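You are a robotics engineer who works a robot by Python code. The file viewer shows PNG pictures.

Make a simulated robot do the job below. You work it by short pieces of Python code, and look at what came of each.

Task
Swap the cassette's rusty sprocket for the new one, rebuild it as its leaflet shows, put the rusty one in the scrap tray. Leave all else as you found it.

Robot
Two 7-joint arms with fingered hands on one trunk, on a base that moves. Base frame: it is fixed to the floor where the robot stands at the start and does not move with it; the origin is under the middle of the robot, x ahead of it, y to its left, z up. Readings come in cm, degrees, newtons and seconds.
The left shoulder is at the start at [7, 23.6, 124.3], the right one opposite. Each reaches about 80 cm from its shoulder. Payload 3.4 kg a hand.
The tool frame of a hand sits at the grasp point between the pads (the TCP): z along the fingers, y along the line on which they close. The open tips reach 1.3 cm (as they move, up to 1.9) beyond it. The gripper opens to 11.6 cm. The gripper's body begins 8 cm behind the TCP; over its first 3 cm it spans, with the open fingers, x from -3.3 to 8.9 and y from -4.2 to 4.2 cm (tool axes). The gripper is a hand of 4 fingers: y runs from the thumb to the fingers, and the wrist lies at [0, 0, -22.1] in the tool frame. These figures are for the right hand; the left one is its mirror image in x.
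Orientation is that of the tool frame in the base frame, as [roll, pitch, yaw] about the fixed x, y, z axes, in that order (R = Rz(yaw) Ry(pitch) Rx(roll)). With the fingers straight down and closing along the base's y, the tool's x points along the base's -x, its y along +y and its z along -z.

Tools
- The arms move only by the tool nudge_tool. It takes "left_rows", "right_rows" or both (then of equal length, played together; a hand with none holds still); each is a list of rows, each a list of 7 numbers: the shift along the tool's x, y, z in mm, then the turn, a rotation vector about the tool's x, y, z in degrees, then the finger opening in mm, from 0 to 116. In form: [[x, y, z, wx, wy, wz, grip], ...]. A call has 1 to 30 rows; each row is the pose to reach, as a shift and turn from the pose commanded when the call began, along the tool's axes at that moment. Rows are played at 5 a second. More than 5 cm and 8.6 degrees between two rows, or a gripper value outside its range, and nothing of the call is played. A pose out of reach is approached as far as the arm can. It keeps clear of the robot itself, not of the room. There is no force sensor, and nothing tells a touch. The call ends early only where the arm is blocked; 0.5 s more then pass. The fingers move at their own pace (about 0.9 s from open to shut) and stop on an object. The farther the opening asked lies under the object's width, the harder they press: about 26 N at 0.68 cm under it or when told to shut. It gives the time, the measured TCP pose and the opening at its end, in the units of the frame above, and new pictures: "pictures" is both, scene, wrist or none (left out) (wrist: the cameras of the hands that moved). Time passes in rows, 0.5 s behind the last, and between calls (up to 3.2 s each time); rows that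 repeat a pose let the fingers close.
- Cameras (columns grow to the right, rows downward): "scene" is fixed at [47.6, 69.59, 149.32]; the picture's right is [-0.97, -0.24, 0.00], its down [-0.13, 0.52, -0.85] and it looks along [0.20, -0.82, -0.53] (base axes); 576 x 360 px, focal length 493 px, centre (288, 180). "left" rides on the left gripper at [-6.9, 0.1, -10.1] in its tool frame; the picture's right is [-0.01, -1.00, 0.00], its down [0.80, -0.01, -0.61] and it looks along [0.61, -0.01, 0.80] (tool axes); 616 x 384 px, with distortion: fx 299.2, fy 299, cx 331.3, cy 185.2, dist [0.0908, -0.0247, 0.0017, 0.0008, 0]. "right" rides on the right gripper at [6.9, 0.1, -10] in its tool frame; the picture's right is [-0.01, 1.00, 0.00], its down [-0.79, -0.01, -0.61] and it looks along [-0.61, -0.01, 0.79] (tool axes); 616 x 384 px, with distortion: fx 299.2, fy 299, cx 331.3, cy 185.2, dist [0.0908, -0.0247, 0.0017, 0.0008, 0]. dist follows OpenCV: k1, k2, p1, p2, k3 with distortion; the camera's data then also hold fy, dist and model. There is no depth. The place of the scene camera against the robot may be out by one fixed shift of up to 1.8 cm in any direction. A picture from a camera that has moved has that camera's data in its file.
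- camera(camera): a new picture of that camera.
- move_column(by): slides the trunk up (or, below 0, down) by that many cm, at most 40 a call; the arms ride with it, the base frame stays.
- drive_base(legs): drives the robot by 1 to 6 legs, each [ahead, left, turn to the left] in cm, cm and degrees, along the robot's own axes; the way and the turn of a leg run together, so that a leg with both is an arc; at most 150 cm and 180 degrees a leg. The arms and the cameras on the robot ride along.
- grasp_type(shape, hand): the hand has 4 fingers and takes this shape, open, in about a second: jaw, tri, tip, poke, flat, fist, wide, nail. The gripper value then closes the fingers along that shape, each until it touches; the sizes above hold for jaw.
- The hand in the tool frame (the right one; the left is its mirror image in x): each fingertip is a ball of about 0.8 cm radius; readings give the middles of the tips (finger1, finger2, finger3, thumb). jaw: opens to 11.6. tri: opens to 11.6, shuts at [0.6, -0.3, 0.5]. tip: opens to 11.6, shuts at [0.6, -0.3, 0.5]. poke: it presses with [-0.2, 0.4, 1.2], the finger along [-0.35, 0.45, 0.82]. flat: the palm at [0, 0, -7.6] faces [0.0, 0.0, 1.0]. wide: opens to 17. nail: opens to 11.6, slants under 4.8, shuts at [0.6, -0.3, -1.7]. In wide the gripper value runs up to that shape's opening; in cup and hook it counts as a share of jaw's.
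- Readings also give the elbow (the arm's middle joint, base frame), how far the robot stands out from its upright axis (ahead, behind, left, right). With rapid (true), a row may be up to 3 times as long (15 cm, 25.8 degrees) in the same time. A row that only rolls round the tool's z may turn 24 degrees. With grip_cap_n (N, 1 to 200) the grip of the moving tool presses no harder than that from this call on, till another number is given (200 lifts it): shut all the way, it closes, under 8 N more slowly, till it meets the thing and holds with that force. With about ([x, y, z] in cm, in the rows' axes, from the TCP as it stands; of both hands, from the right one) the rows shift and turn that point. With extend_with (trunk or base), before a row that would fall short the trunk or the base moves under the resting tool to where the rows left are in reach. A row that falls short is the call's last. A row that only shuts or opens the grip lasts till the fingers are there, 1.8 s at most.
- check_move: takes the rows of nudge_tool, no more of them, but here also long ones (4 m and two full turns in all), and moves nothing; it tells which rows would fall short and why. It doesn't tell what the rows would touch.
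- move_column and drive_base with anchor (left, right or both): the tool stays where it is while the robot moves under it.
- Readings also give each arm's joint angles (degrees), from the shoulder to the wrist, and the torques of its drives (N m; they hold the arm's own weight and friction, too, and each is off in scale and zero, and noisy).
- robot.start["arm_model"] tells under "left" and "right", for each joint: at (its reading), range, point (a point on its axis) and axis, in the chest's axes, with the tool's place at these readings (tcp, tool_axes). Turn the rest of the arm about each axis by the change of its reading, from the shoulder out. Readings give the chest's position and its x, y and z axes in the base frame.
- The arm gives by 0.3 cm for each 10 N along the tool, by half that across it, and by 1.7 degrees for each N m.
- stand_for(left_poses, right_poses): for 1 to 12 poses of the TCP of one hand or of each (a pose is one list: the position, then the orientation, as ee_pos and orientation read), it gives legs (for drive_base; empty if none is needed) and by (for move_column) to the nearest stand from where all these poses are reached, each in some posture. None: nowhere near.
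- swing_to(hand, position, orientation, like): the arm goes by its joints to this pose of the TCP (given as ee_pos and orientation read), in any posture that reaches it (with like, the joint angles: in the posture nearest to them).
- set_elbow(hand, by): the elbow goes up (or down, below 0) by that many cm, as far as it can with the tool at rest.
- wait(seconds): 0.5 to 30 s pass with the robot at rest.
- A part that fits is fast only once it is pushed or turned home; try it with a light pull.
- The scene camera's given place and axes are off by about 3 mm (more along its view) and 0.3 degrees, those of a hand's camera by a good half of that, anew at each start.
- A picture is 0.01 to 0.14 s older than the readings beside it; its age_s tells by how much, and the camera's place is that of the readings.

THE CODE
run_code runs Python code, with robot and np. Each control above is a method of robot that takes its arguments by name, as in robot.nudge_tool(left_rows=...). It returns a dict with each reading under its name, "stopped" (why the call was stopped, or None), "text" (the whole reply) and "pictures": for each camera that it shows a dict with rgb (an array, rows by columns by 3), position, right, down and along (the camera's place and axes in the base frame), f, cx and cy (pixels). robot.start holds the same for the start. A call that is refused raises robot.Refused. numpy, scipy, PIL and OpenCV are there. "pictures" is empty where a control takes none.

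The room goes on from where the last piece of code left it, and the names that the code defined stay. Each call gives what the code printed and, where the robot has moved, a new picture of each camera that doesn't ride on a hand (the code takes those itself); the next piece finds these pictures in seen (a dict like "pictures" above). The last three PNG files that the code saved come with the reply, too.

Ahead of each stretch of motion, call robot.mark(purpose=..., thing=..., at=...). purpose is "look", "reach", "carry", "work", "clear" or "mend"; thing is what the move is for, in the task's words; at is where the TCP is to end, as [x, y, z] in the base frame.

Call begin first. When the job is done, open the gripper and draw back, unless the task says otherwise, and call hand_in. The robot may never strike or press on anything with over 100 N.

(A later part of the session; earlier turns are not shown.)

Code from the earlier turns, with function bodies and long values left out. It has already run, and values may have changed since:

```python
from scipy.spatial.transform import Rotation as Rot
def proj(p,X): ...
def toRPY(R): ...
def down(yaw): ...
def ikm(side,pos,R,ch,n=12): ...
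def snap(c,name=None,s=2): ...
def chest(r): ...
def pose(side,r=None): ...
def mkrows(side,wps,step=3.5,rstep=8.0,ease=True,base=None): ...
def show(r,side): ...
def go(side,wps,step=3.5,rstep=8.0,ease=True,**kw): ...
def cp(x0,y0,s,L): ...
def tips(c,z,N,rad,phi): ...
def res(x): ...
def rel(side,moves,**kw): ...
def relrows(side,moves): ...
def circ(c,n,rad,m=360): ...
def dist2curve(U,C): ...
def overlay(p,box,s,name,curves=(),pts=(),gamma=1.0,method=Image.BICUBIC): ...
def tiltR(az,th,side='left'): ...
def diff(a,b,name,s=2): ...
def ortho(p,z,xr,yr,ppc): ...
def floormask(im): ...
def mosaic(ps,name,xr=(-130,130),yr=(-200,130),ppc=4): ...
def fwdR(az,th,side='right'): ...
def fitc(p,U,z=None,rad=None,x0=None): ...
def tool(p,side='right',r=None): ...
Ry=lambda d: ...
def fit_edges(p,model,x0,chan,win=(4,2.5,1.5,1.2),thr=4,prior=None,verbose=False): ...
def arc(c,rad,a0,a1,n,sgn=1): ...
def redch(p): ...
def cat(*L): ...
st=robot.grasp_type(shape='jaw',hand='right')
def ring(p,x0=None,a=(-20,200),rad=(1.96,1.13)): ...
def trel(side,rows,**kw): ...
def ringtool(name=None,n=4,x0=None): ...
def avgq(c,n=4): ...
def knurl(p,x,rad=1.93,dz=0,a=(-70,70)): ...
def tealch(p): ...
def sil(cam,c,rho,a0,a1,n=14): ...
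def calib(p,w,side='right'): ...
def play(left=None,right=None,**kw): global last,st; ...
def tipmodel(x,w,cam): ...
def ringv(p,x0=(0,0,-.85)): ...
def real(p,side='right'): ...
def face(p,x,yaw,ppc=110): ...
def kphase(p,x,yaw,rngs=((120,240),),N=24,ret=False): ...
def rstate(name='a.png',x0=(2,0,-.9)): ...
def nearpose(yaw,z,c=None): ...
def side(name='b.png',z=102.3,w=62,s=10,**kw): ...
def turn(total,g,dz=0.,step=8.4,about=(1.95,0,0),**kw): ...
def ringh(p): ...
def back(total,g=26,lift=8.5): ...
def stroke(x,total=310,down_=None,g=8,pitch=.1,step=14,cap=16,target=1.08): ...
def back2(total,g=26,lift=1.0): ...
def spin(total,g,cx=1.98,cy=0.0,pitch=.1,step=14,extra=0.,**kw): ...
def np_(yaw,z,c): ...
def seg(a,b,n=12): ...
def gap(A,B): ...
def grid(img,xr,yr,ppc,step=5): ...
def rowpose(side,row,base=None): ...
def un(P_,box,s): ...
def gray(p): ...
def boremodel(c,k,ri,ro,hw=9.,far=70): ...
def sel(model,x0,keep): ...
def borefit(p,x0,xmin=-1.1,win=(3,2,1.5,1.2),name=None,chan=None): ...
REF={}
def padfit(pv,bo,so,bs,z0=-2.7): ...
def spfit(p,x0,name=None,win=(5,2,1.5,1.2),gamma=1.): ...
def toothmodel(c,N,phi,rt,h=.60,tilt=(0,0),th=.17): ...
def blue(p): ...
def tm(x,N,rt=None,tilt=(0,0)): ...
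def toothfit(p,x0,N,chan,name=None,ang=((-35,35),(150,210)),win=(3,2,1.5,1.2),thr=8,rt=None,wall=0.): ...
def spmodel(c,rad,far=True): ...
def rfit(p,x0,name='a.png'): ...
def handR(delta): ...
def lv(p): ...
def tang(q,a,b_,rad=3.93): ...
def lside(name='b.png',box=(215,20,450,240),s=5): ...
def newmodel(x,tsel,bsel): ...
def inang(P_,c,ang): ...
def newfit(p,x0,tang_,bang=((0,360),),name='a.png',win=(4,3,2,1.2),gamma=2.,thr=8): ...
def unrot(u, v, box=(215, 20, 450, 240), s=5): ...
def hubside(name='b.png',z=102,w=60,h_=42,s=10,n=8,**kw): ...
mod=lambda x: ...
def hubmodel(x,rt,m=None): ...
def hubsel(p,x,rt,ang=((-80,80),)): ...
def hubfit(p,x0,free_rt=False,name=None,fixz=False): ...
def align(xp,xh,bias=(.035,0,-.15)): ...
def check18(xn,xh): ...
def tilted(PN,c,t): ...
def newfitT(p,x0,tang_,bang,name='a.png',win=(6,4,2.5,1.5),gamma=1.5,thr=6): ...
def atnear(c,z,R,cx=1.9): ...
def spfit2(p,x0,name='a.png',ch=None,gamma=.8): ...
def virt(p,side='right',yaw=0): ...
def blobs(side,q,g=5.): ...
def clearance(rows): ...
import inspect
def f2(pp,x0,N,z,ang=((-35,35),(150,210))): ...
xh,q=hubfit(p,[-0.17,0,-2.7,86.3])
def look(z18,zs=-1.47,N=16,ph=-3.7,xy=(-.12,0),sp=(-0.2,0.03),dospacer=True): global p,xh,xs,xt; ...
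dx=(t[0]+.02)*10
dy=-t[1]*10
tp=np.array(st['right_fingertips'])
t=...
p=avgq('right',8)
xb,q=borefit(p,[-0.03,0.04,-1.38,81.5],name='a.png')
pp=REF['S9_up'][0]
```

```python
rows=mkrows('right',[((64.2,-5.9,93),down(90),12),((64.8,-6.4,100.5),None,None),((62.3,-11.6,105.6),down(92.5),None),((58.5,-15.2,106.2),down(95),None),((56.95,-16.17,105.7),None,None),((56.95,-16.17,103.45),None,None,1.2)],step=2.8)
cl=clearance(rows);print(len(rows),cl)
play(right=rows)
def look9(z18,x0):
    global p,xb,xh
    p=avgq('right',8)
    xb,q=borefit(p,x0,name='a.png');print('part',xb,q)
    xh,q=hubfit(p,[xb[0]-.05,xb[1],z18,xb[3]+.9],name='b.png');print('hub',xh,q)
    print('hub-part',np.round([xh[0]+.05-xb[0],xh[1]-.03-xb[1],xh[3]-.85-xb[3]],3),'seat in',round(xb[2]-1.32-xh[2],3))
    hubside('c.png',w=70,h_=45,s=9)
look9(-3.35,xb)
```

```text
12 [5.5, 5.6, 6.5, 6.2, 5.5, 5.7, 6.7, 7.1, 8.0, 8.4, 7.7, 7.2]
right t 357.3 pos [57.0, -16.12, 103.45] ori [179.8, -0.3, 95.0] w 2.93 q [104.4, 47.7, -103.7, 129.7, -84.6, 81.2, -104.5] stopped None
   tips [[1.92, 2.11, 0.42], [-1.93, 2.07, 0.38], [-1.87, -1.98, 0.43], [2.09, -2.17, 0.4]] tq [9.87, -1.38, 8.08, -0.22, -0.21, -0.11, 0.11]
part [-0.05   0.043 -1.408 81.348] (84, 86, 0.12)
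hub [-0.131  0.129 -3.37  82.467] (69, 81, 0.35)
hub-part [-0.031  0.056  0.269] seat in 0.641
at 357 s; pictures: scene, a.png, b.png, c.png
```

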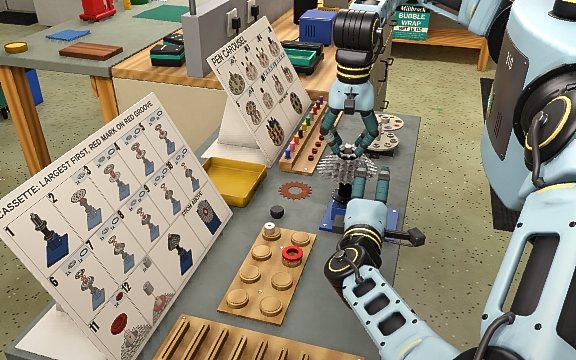

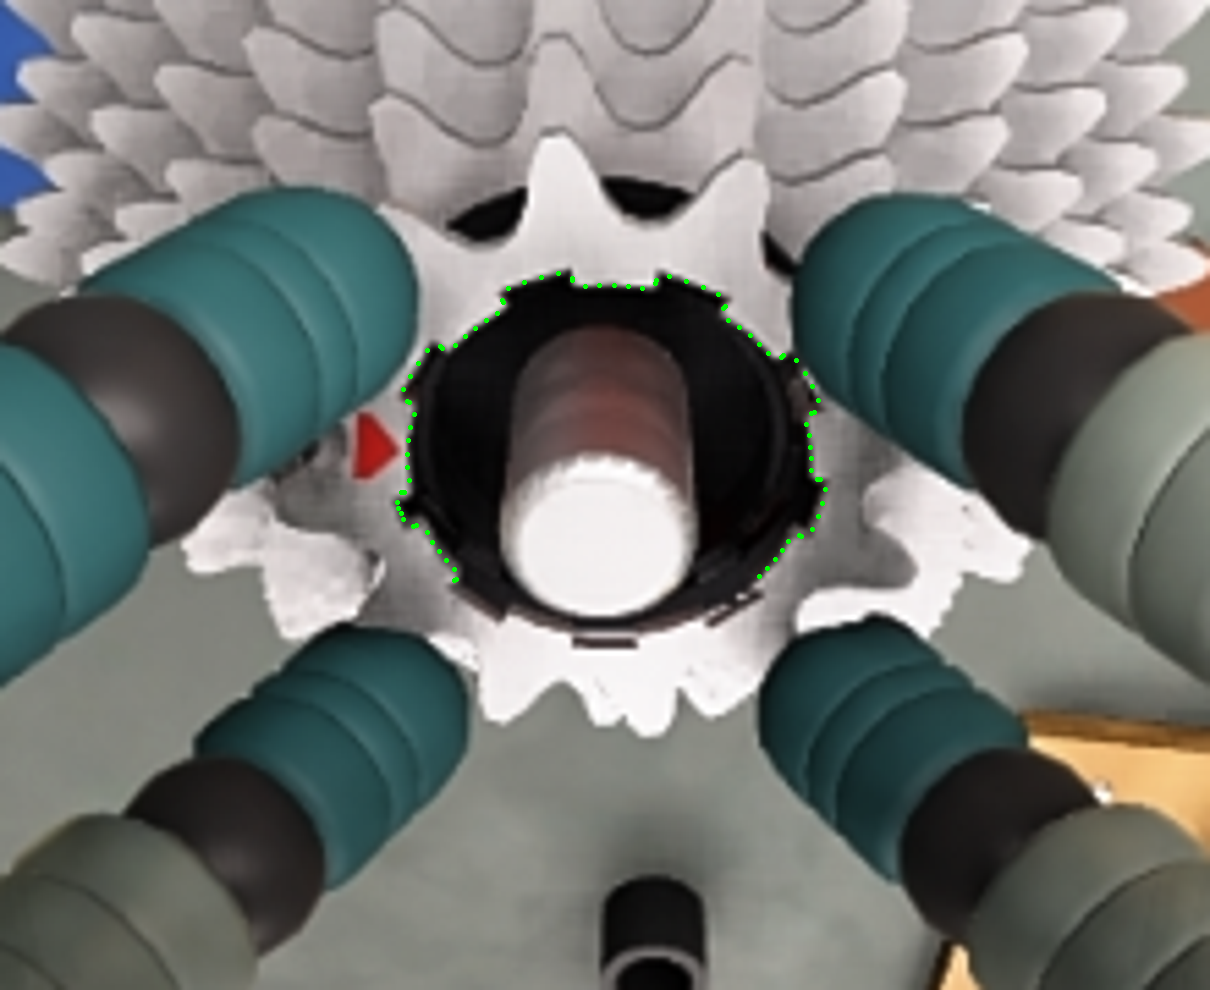

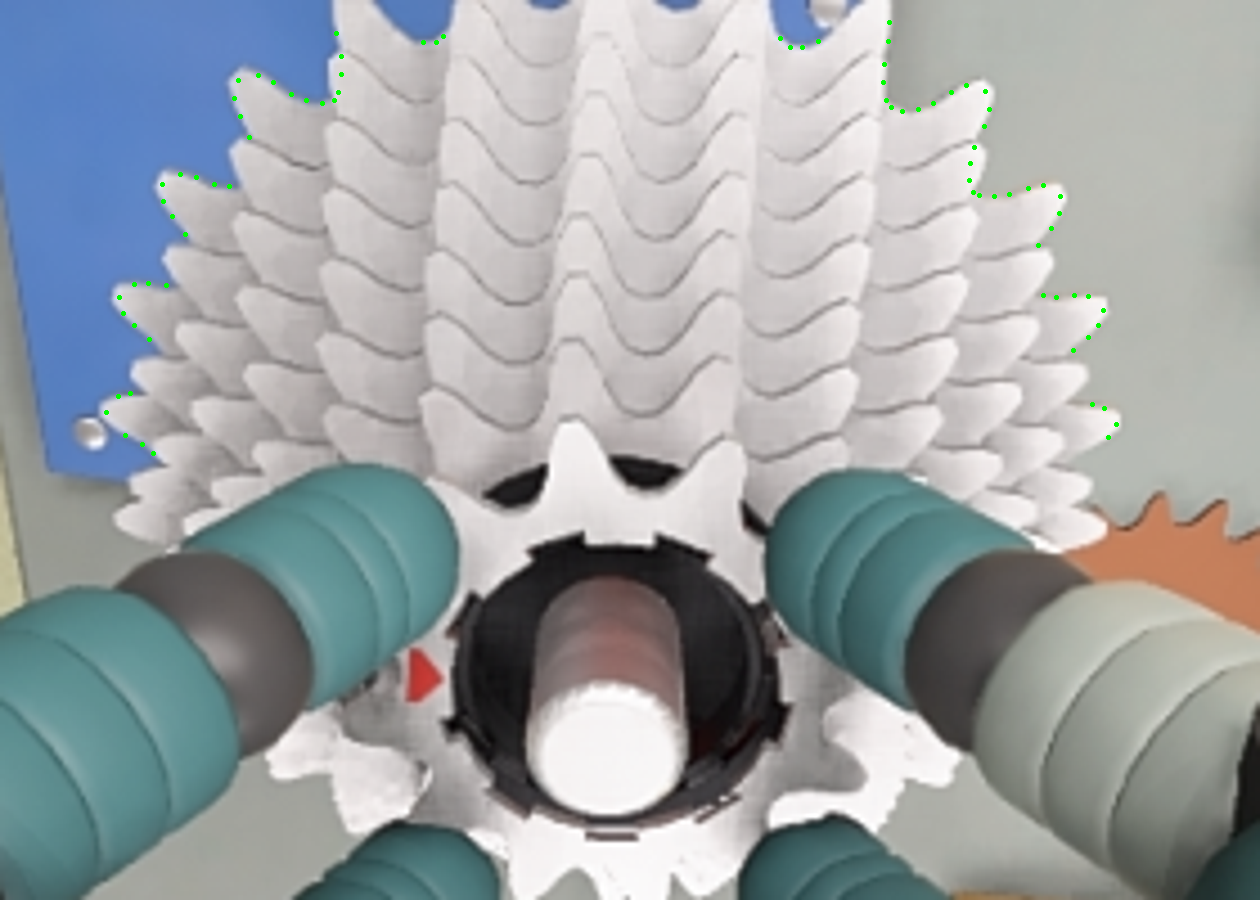

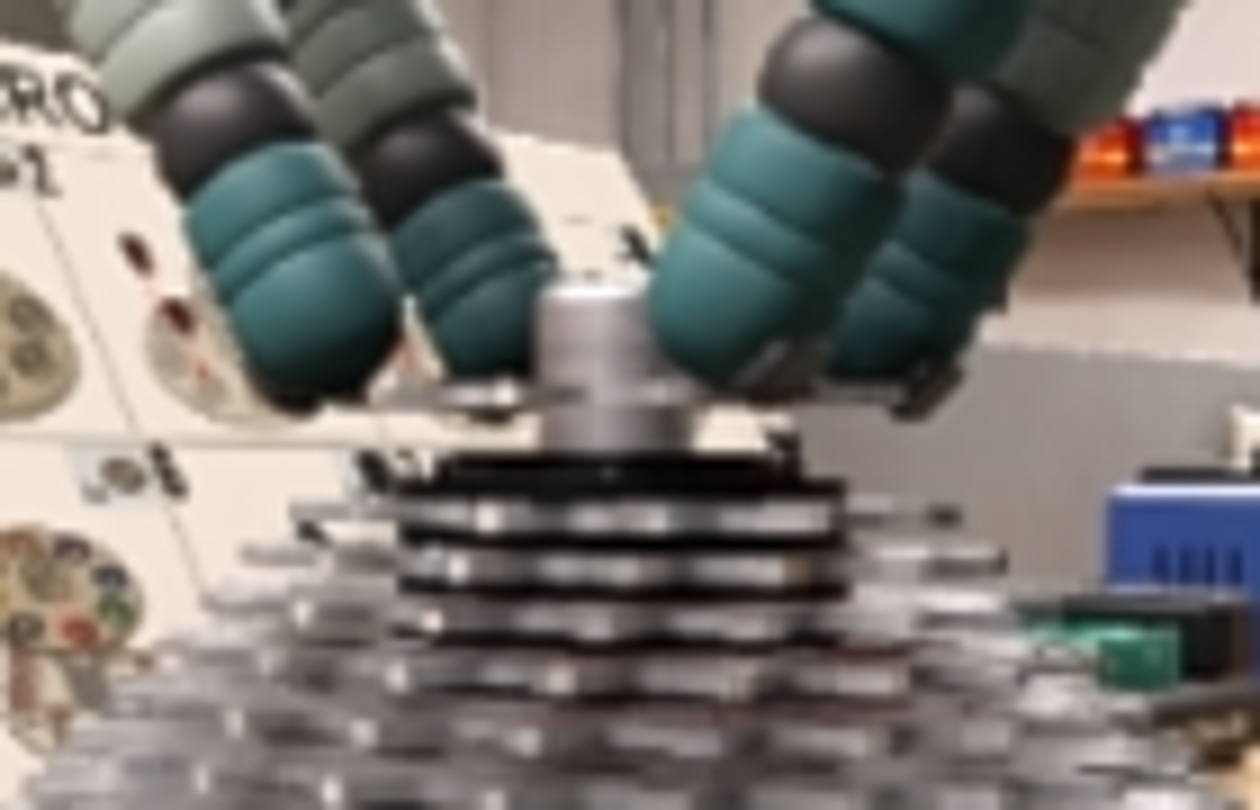

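```python
trel('right',[[-0.3,-0.5,1.5,0,0,-.25,12],[-0.3,-0.55,3,0,0,-.25,12]])
p=avgq('right',8);xb,q=borefit(p,xb);xh,q=hubfit(p,[xb[0]-.05,xb[1],-3.08,xb[3]+.9])
e=np.array([xh[0]+.05-xb[0],xh[1]-.03-xb[1],xh[3]-.85-xb[3]]);seat=xb[2]-1.32-xh[2];print(xb,xh,e,seat)
if np.abs(e[:2]).max()<.09 and abs(e[2])<.8:
    a,b,c=e[0]*8,-e[1]*8,-e[2]*.8
    trel('right',[[a,b,.6,0,0,c,12],[a,b,1.8,0,0,c,12],[a,b,3.1,0,0,c,12],[a,b,seat*10+.9,0,0,c,12]])
look9(-2.75,xb)
```

```text
right t 358.0 pos [57.0, -16.14, 103.18] ori [-180.0, -0.3, 95.5] w 2.93 q [104.1, 47.7, -104.0, 129.9, -85.0, 81.0, -104.9] stopped None
   tips [[1.92, 2.11, 0.42], [-1.93, 2.07, 0.38], [-1.87, -1.98, 0.43], [2.09, -2.17, 0.4]] tq [9.58, -1.25, 7.78, -0.44, -0.21, -0.12, 0.0]
[-0.046  0.042 -1.403 81.383] [-0.12  -0.012 -3.113 81.971] [-0.024 -0.083 -0.263] 0.3895356322147925
right t 359.2 pos [56.98, -16.24, 102.73] ori [-180.0, -0.3, 95.5] w 2.93 q [103.5, 47.8, -104.3, 129.8, -85.7, 80.6, -105.0] stopped None
   tips [[1.92, 2.11, 0.42], [-1.93, 2.07, 0.38], [-1.87, -1.98, 0.43], [2.09, -2.17, 0.4]] tq [8.97, -1.26, 7.39, -0.72, -0.21, -0.02, 0.13]
part [-0.03   0.048 -1.367 81.192] (86, 86, 0.11)
hub [-0.078  0.069 -2.699 81.896] (67, 82, 0.3)
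hub-part [ 0.002 -0.01  -0.146] seat in 0.012
at 359 s; pictures: scene, a.png, b.png, c.png
```

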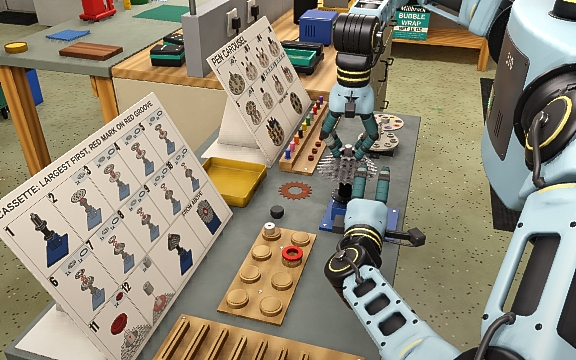

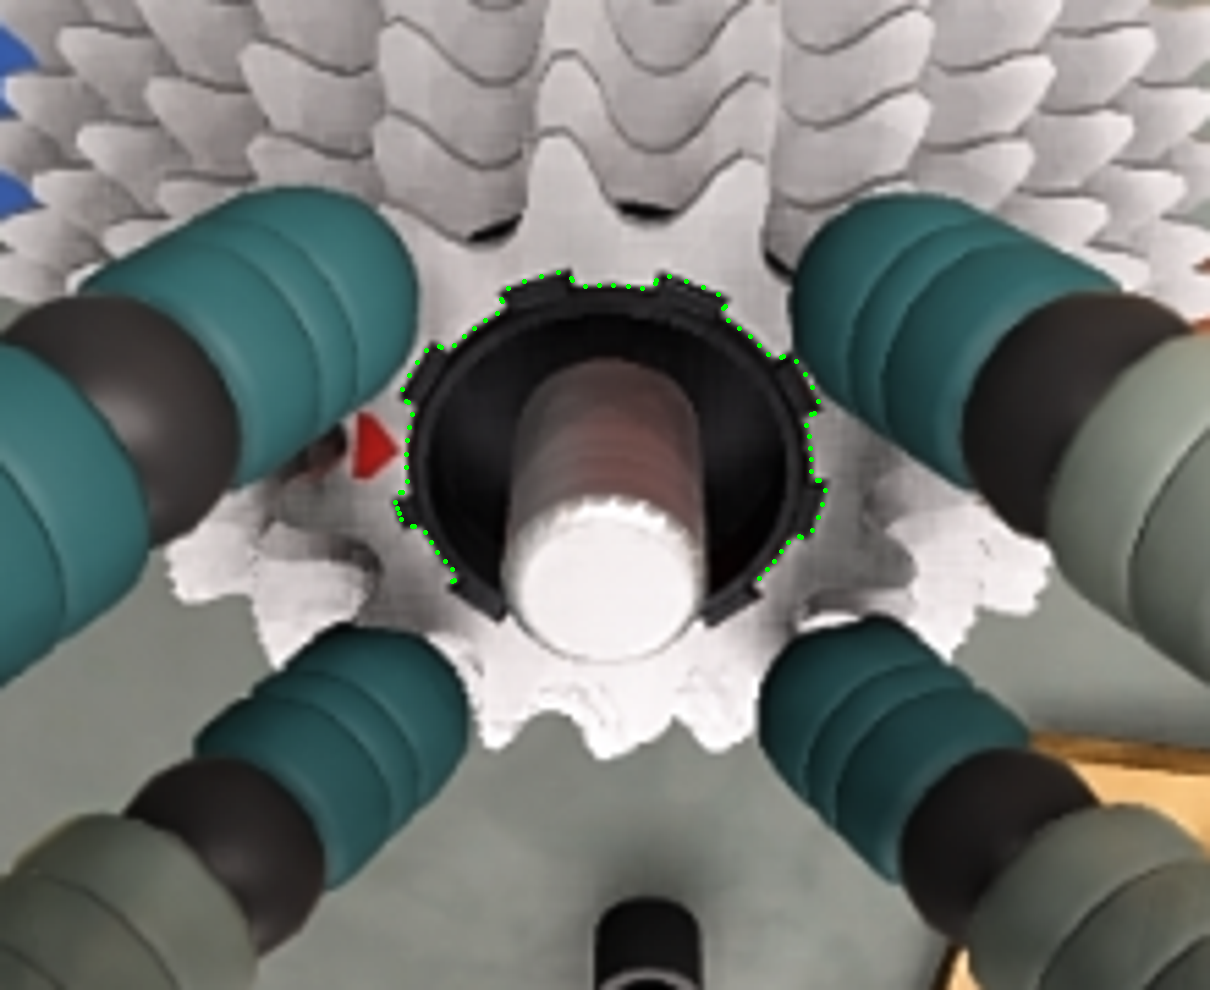

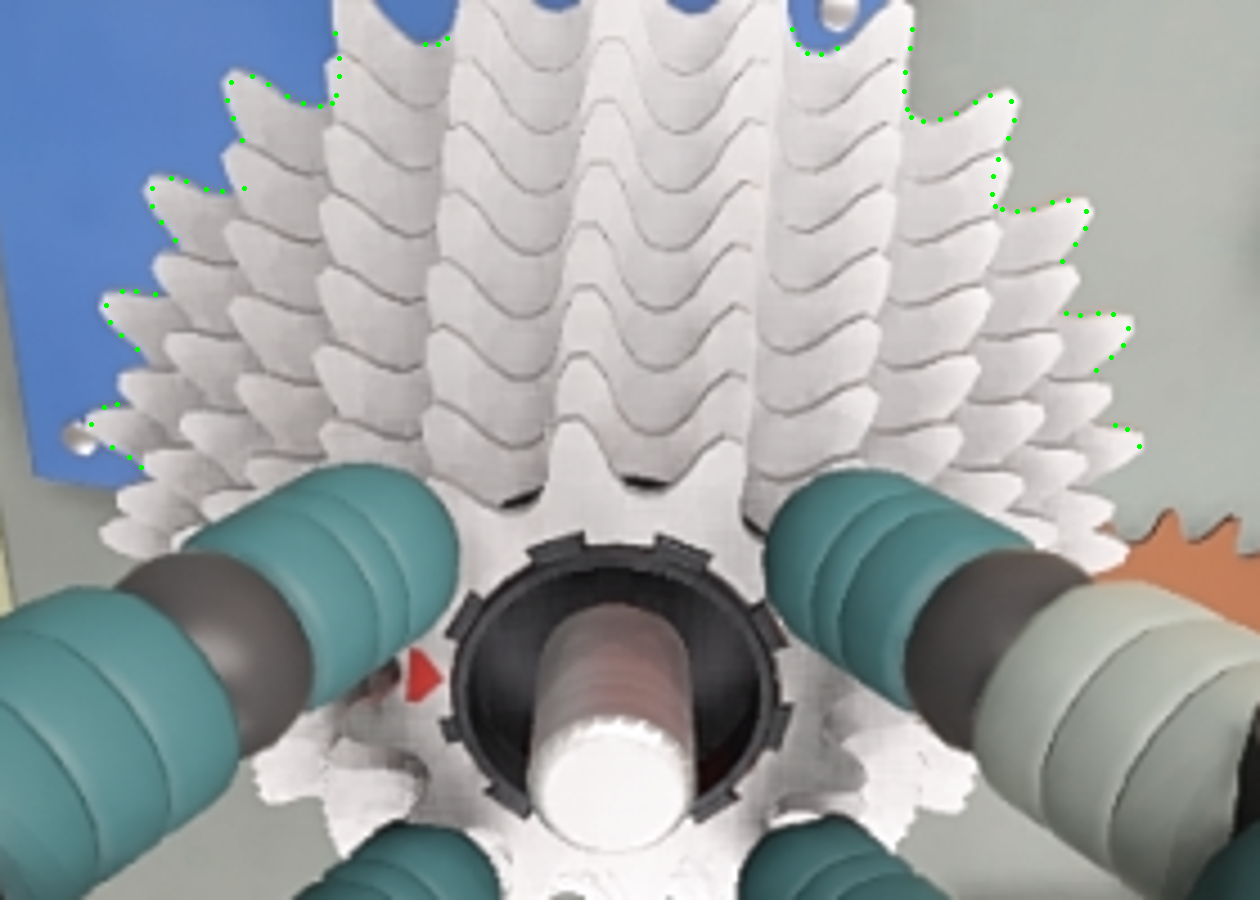

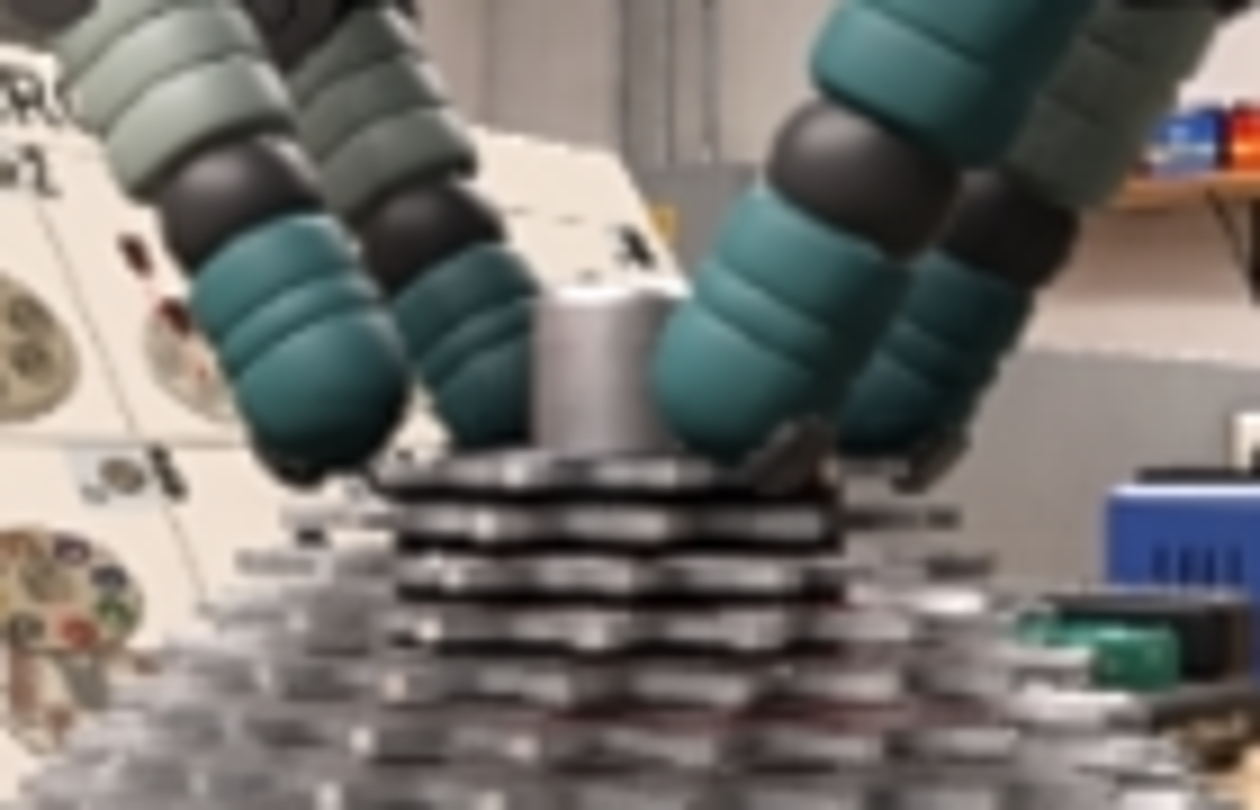

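```python
robot.mark(purpose='clear',thing='12T sprocket',at=[57,-16.2,104.7])
rel('right',[(0,0,.12,0,12),(0,0,.12,0,35),(0,0,.8,0,35),(0,0,2,0,35)])
p9=avgq('right',8);overlay(p9,(210,20,450,220),5,'b.png',gamma=.8)
PL9=hubside('c.png',w=70,h_=45,s=9)
robot.mark(purpose='reach',thing='lockring',at=[64.1,-1.65,89.4])
rows=mkrows('right',[((57.4,-15.7,105.8),down(94),33),((61.8,-11.5,105.6),down(92),31),((65.6,-5.5,100.5),down(90),29),((64.8,-2,93.5),None,26),((64.1,-1.6,90.5),None,26,2.)],step=3.5)
cl=clearance(rows);print(len(rows),cl)
if min(cl)>2.5:
    play(right=rows)
    p,x=rstate('a.png',x0=(1.85,0,-2.2))
```

```text
right t 361.2 pos [56.98, -16.07, 104.71] ori [179.9, -0.3, 95.5] w 3.43 q [106.0, 47.8, -103.2, 129.8, -82.6, 81.9, -105.2] stopped None
   tips [[1.93, 2.59, 0.52], [-1.96, 2.54, 0.53], [-1.92, -2.54, 0.43], [1.77, -2.63, 0.47]] tq [10.47, -1.3, 8.04, -0.99, -0.08, -0.11, 0.0]
10 [7.7, 6.2, 5.5, 4.7, 5.6, 6.7, 6.0, 5.4, 5.0, 4.9]
right t 364.1 pos [64.37, -1.77, 90.46] ori [179.9, 0.1, 89.8] w 2.53 q [87.5, 10.0, -110.4, 89.3, -92.7, 69.3, -99.5] stopped None
   tips [[1.9, 2.07, 0.47], [-1.94, 2.12, 0.57], [-1.92, -2.12, 0.55], [1.8, -2.04, 0.54]] tq [13.65, -0.29, 8.97, 0.05, -0.2, -0.05, 0.05]
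ring [ 2.084 -0.222  2.272] (108, 130, 0.2) phase (np.float64(0.009), np.float64(5.6)) (np.float64(0.005), np.float64(7.1))
at 364 s; pictures: scene, b.png, c.png, a.png
```

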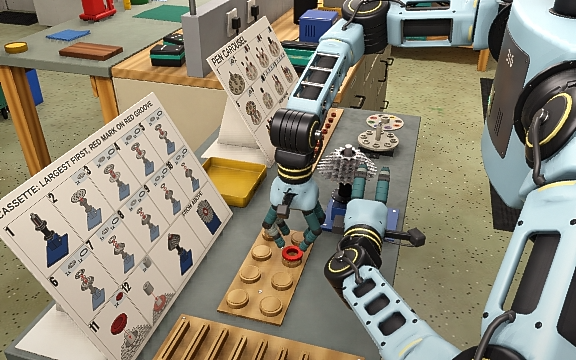

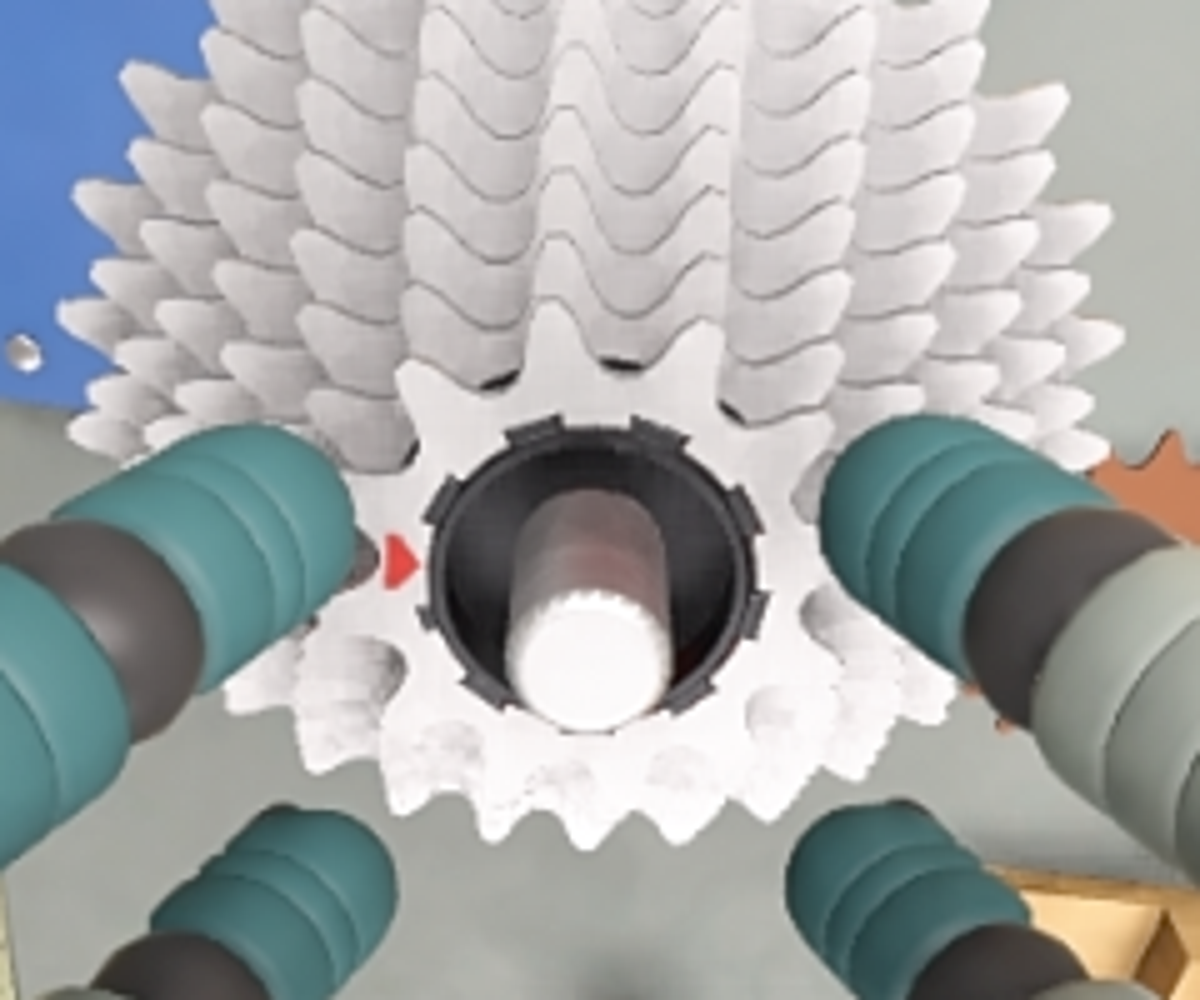

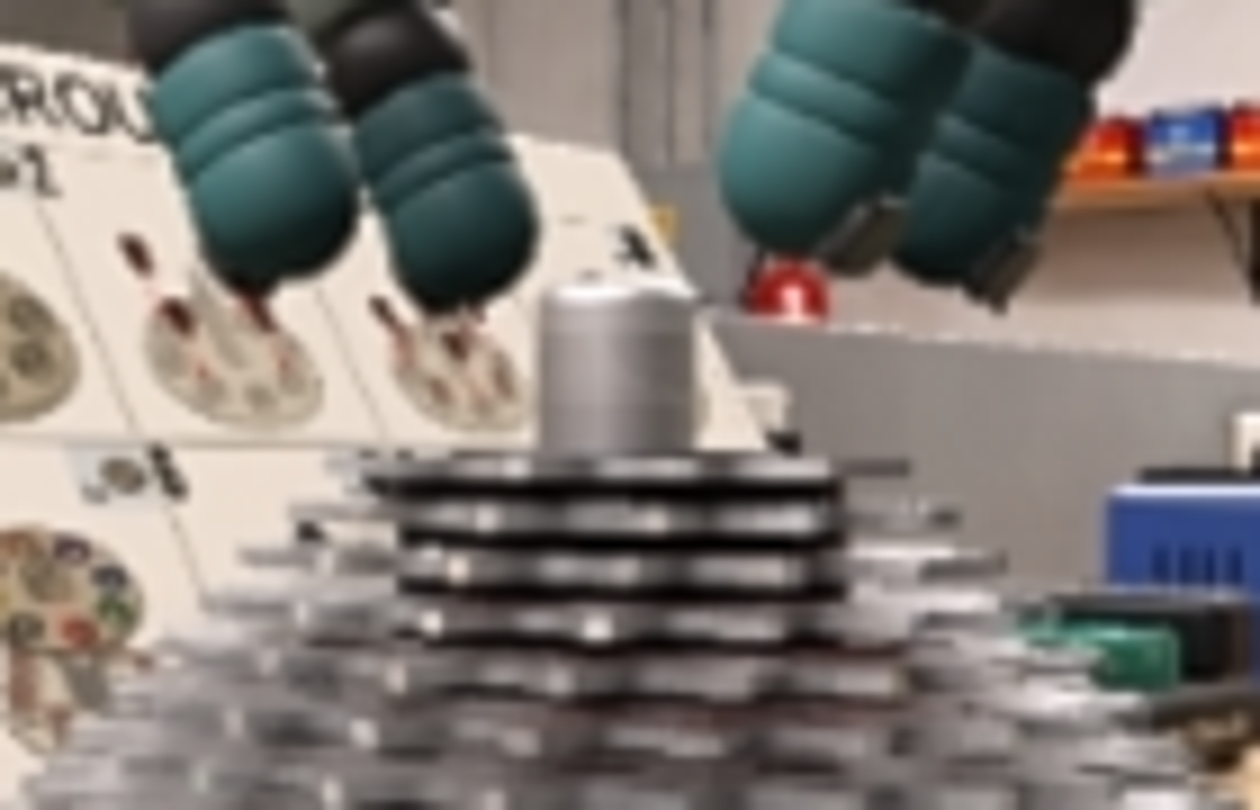

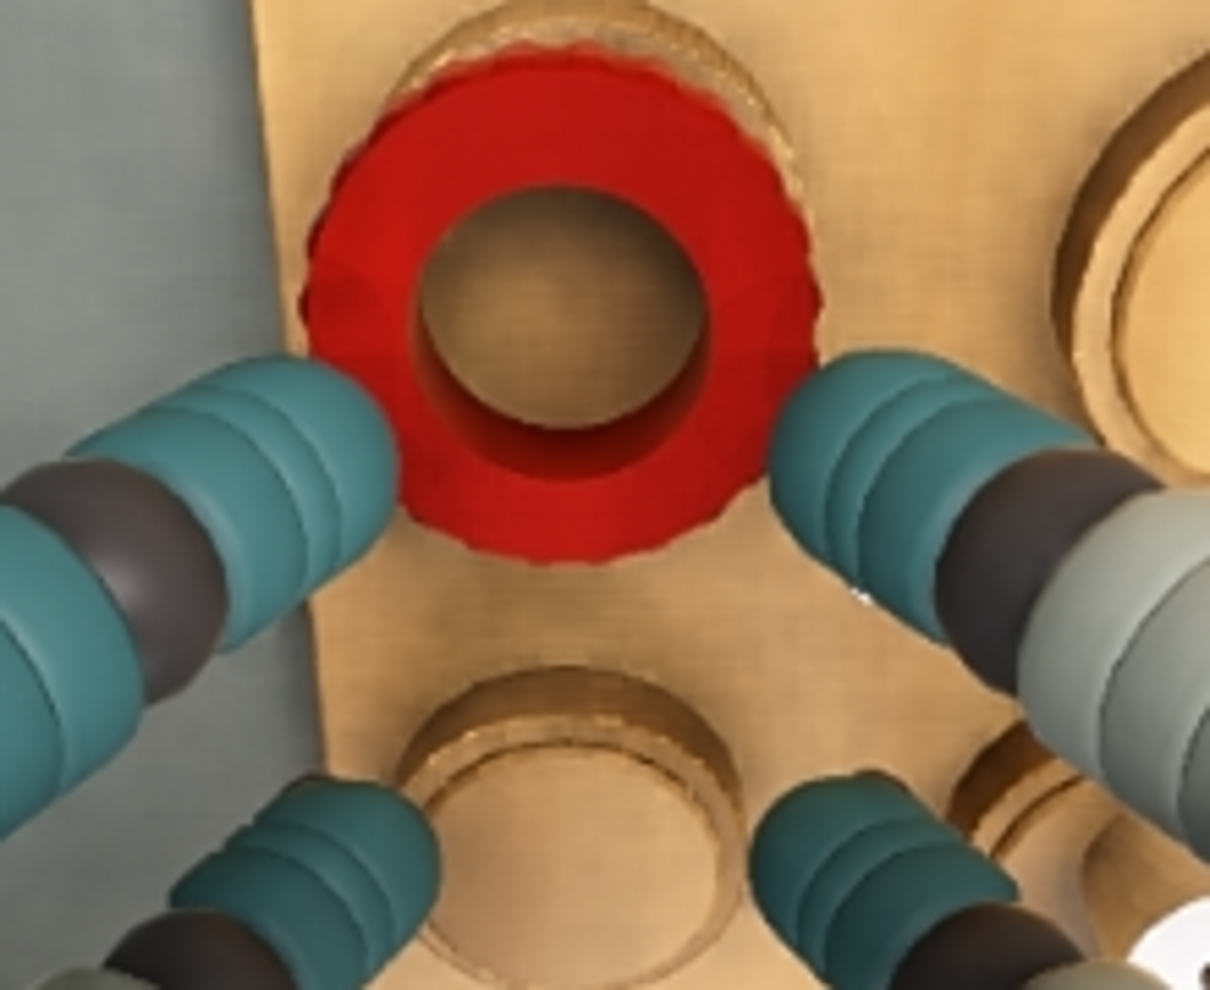

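```python
dx,dy=(x[0]-1.9)*10,x[1]*10*.85
trel('right',[[dx,dy,5,0,0,0,25],[dx,dy,9,0,0,0,25],[dx,dy,11.5,0,0,0,25]],grip_cap_n=16)
p,x=rstate('a.png',x0=(1.9,0,-1.4))
```

```text
right t 365.3 pos [64.11, -1.66, 89.83] ori [179.8, -0.1, 89.7] w 2.64 q [86.6, 9.5, -110.8, 88.5, -93.3, 68.4, -99.5] stopped None
   tips [[1.86, 2.0, 0.37], [-1.94, 2.12, 0.57], [-1.92, -2.01, 0.48], [1.82, -2.2, 0.36]] tq [9.24, -0.66, 5.18, 0.35, -0.35, -0.35, 0.07]
ring [ 1.957 -0.059  1.501] (90, 130, 0.15) phase (np.float64(0.002), np.float64(8.5)) (np.float64(0.004), np.float64(6.8))
at 365 s; pictures: scene, a.png
```

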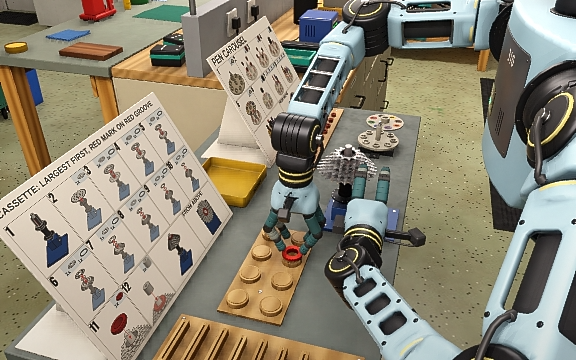

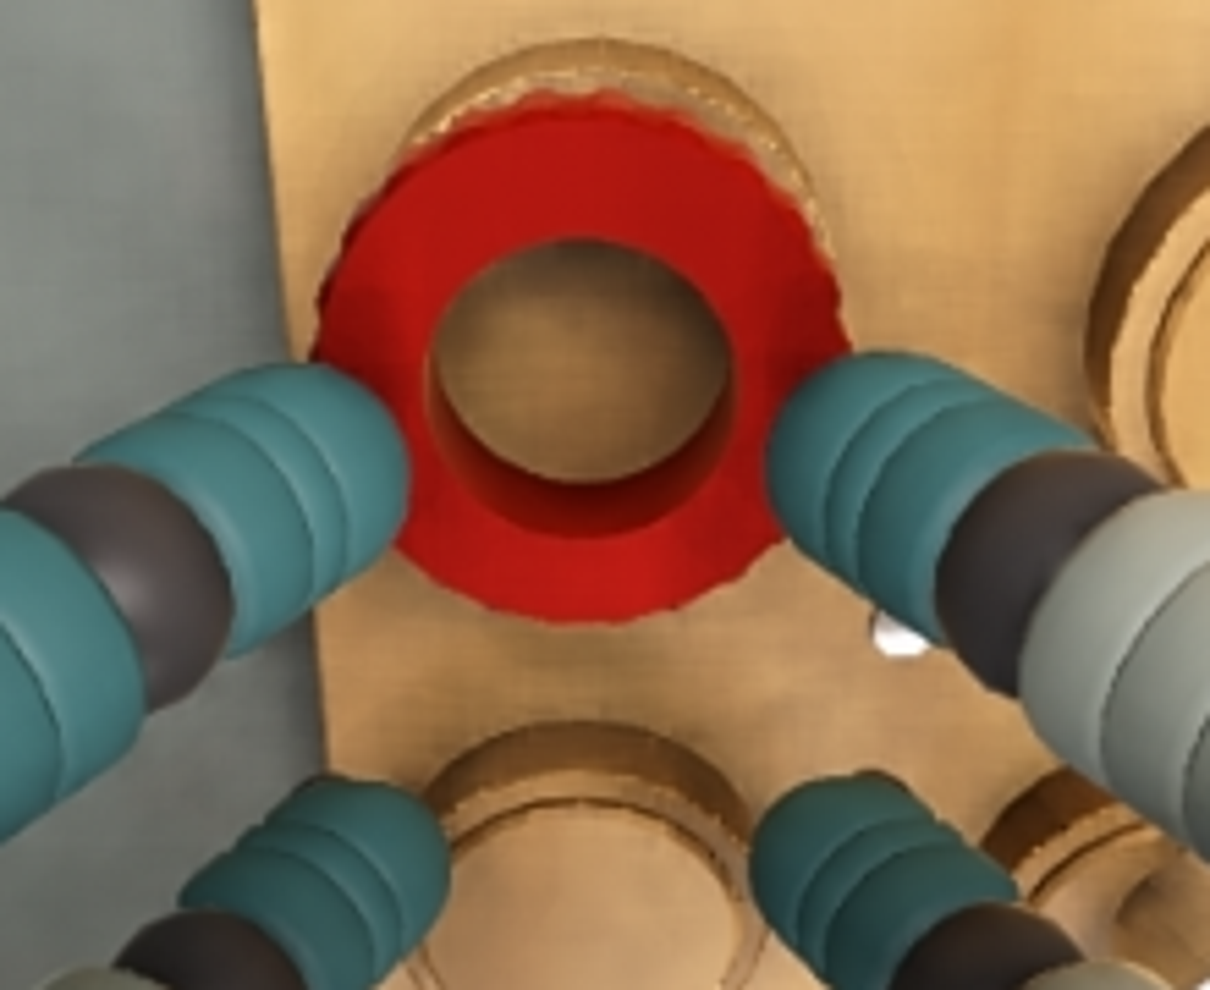

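```python
trel('right',[[0,0,0,0,0,0,8],[0,0,0,0,0,0,8]],grip_cap_n=16)
p,x=rstate('a.png',x0=(1.93,0,-1.45))
tp=np.array(st['right_fingertips'])
if x[2]<1.56 and abs(x[0]-1.9)<.15:
    robot.mark(purpose='carry',thing='lockring',at=[58.4,-17.3,103.7])
    rel('right',[(0,0,.3,0,8),(0,0,.7,0,8),(0,0,1.2,0,8),(0,0,1.7,0,8)])
    p,x=rstate('b.png',x0=(1.93,0,-1.45))
```

```text
right t 366.3 pos [64.19, -1.51, 89.9] ori [179.8, -0.4, 89.8] w 1.52 q [86.6, 9.7, -110.6, 88.7, -93.2, 68.3, -99.6] stopped None
   tips [[1.88, 1.78, 0.52], [-1.92, 0.6, 0.21], [-1.92, -0.62, 0.18], [1.79, -1.79, 0.49]] tq [9.53, -0.04, 3.48, -0.14, -0.51, -0.13, 0.18]
ring [ 1.897 -0.035  1.642] (65, 130, 0.19) phase (np.float64(0.018), np.float64(7.0)) (np.float64(0.005), np.float64(7.4))
at 366 s; pictures: scene, a.png
```

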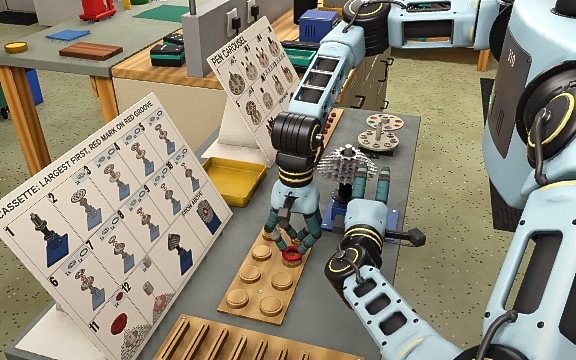

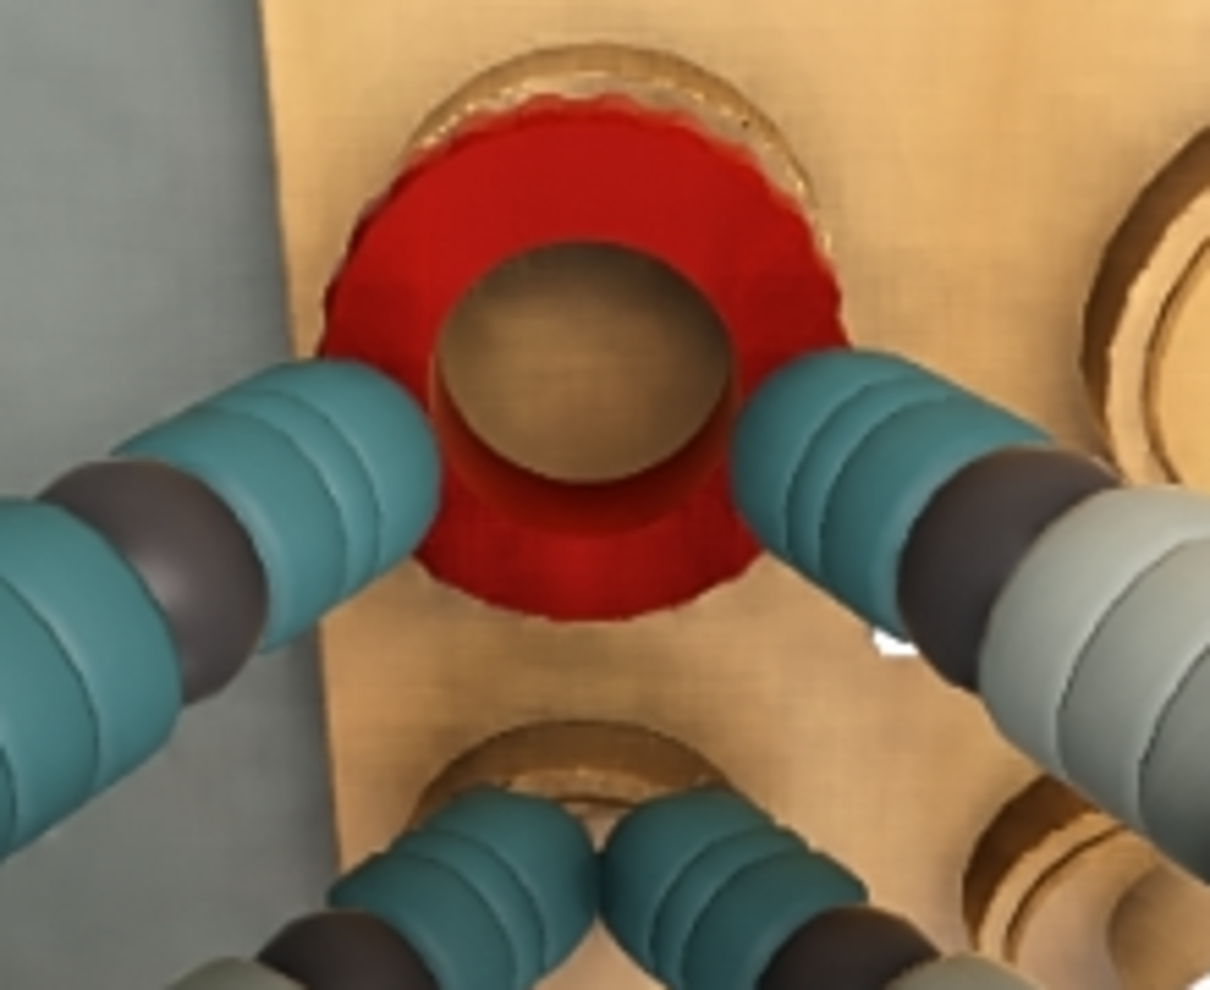

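```python
robot.mark(purpose='carry',thing='lockring',at=[58.4,-17.3,103.7])
rel('right',[(0,0,.3,0,8),(0,0,.6,0,8),(0,0,1.0,0,8),(0,0,1.4,0,8)])
p,x=rstate('b.png',x0=(1.93,0,-1.55))
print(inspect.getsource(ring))
```

```text
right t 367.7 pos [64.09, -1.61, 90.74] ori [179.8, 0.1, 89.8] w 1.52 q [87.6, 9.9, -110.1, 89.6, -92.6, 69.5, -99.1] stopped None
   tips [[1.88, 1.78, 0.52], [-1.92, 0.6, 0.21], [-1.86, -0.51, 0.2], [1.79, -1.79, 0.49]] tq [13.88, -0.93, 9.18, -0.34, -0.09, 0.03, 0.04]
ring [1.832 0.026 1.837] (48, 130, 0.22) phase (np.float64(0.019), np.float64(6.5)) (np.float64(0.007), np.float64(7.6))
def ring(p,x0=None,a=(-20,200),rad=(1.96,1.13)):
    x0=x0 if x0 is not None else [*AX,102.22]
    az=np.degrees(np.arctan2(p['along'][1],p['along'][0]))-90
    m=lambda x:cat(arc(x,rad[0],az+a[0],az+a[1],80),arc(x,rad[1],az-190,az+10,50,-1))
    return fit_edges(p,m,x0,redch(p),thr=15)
at 368 s; pictures: scene, b.png
```

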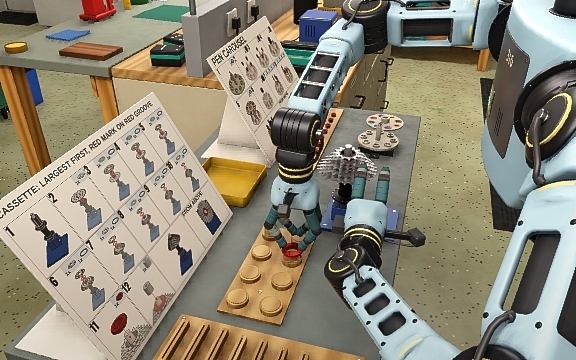

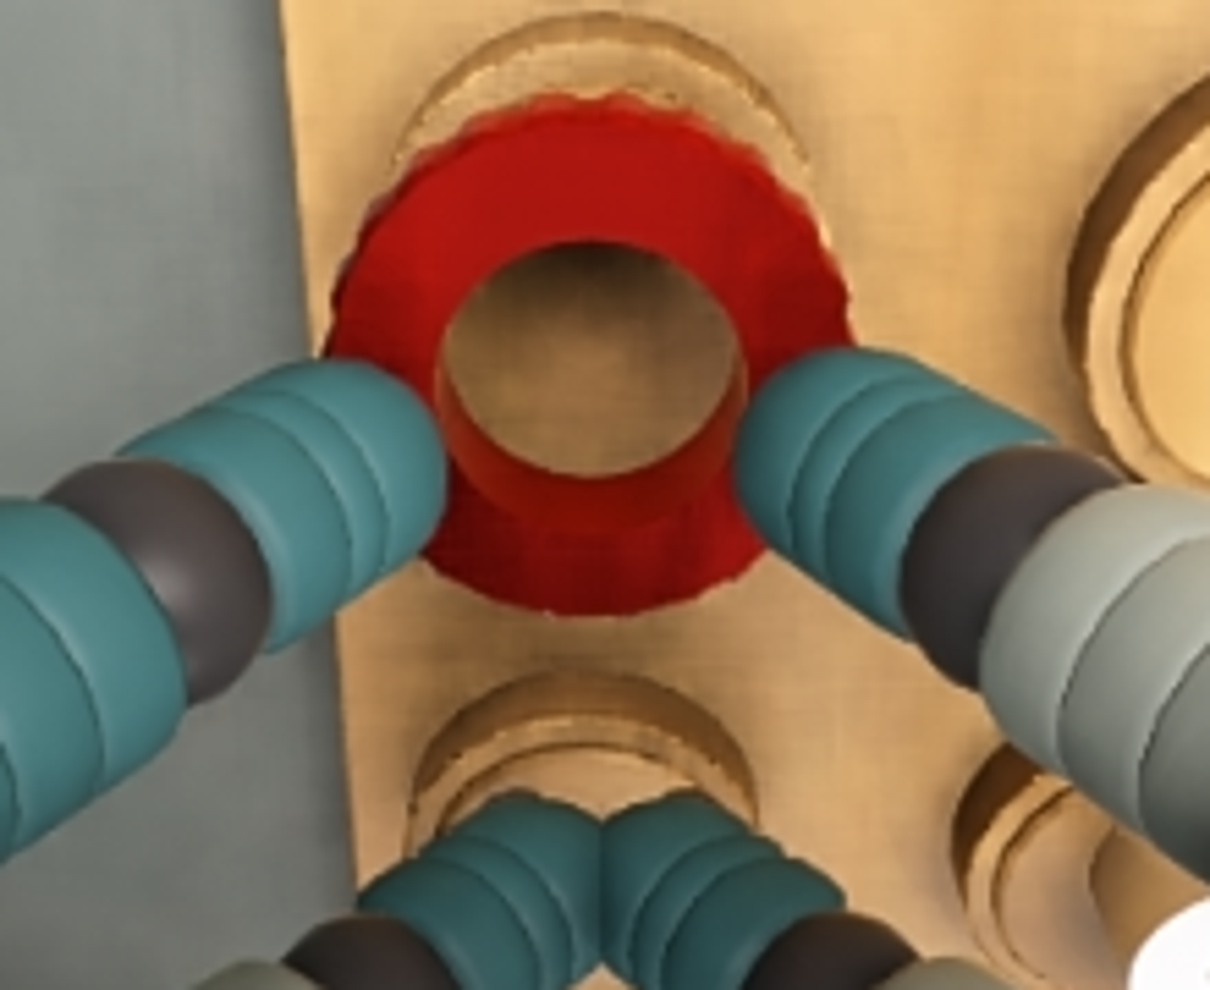

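```python
def rmodel(x):
    Rt=Rot.from_rotvec(np.radians([0,x[3],0])).as_matrix();o=np.zeros(3)
    L=[arc(o,1.965,140,220,40),arc(o,1.145,-85,85,50,-1),arc([0,0,-.88],1.145,125,235,36,-1),arc([0,0,-.5],1.975,-45,45,40)]
    P_,Nn=cat(*L);return P_@Rt.T+np.array(x[:3]),Nn@Rt.T
def rfit2(p,x0,name=None,win=(4,2,1.5,1.2)):
    pv=virt(p);x,q_=fit_edges(pv,rmodel,x0,redch(p),win=win,thr=12)
    if name:
        u,v=proj(pv,x[:3])[0].astype(int);overlay(pv,(u-90,v-80,u+90,v+80),6.5,name,pts=[rmodel(x)[0]],gamma=.8)
    return x,q_
print(rfit2(p,[1.9,0,-1.65,0],'a.png'))
```

```text
(array([ 1.884, -0.005, -1.689, -0.526]), (131, 166, 0.21))
at 368 s; pictures: a.png
```

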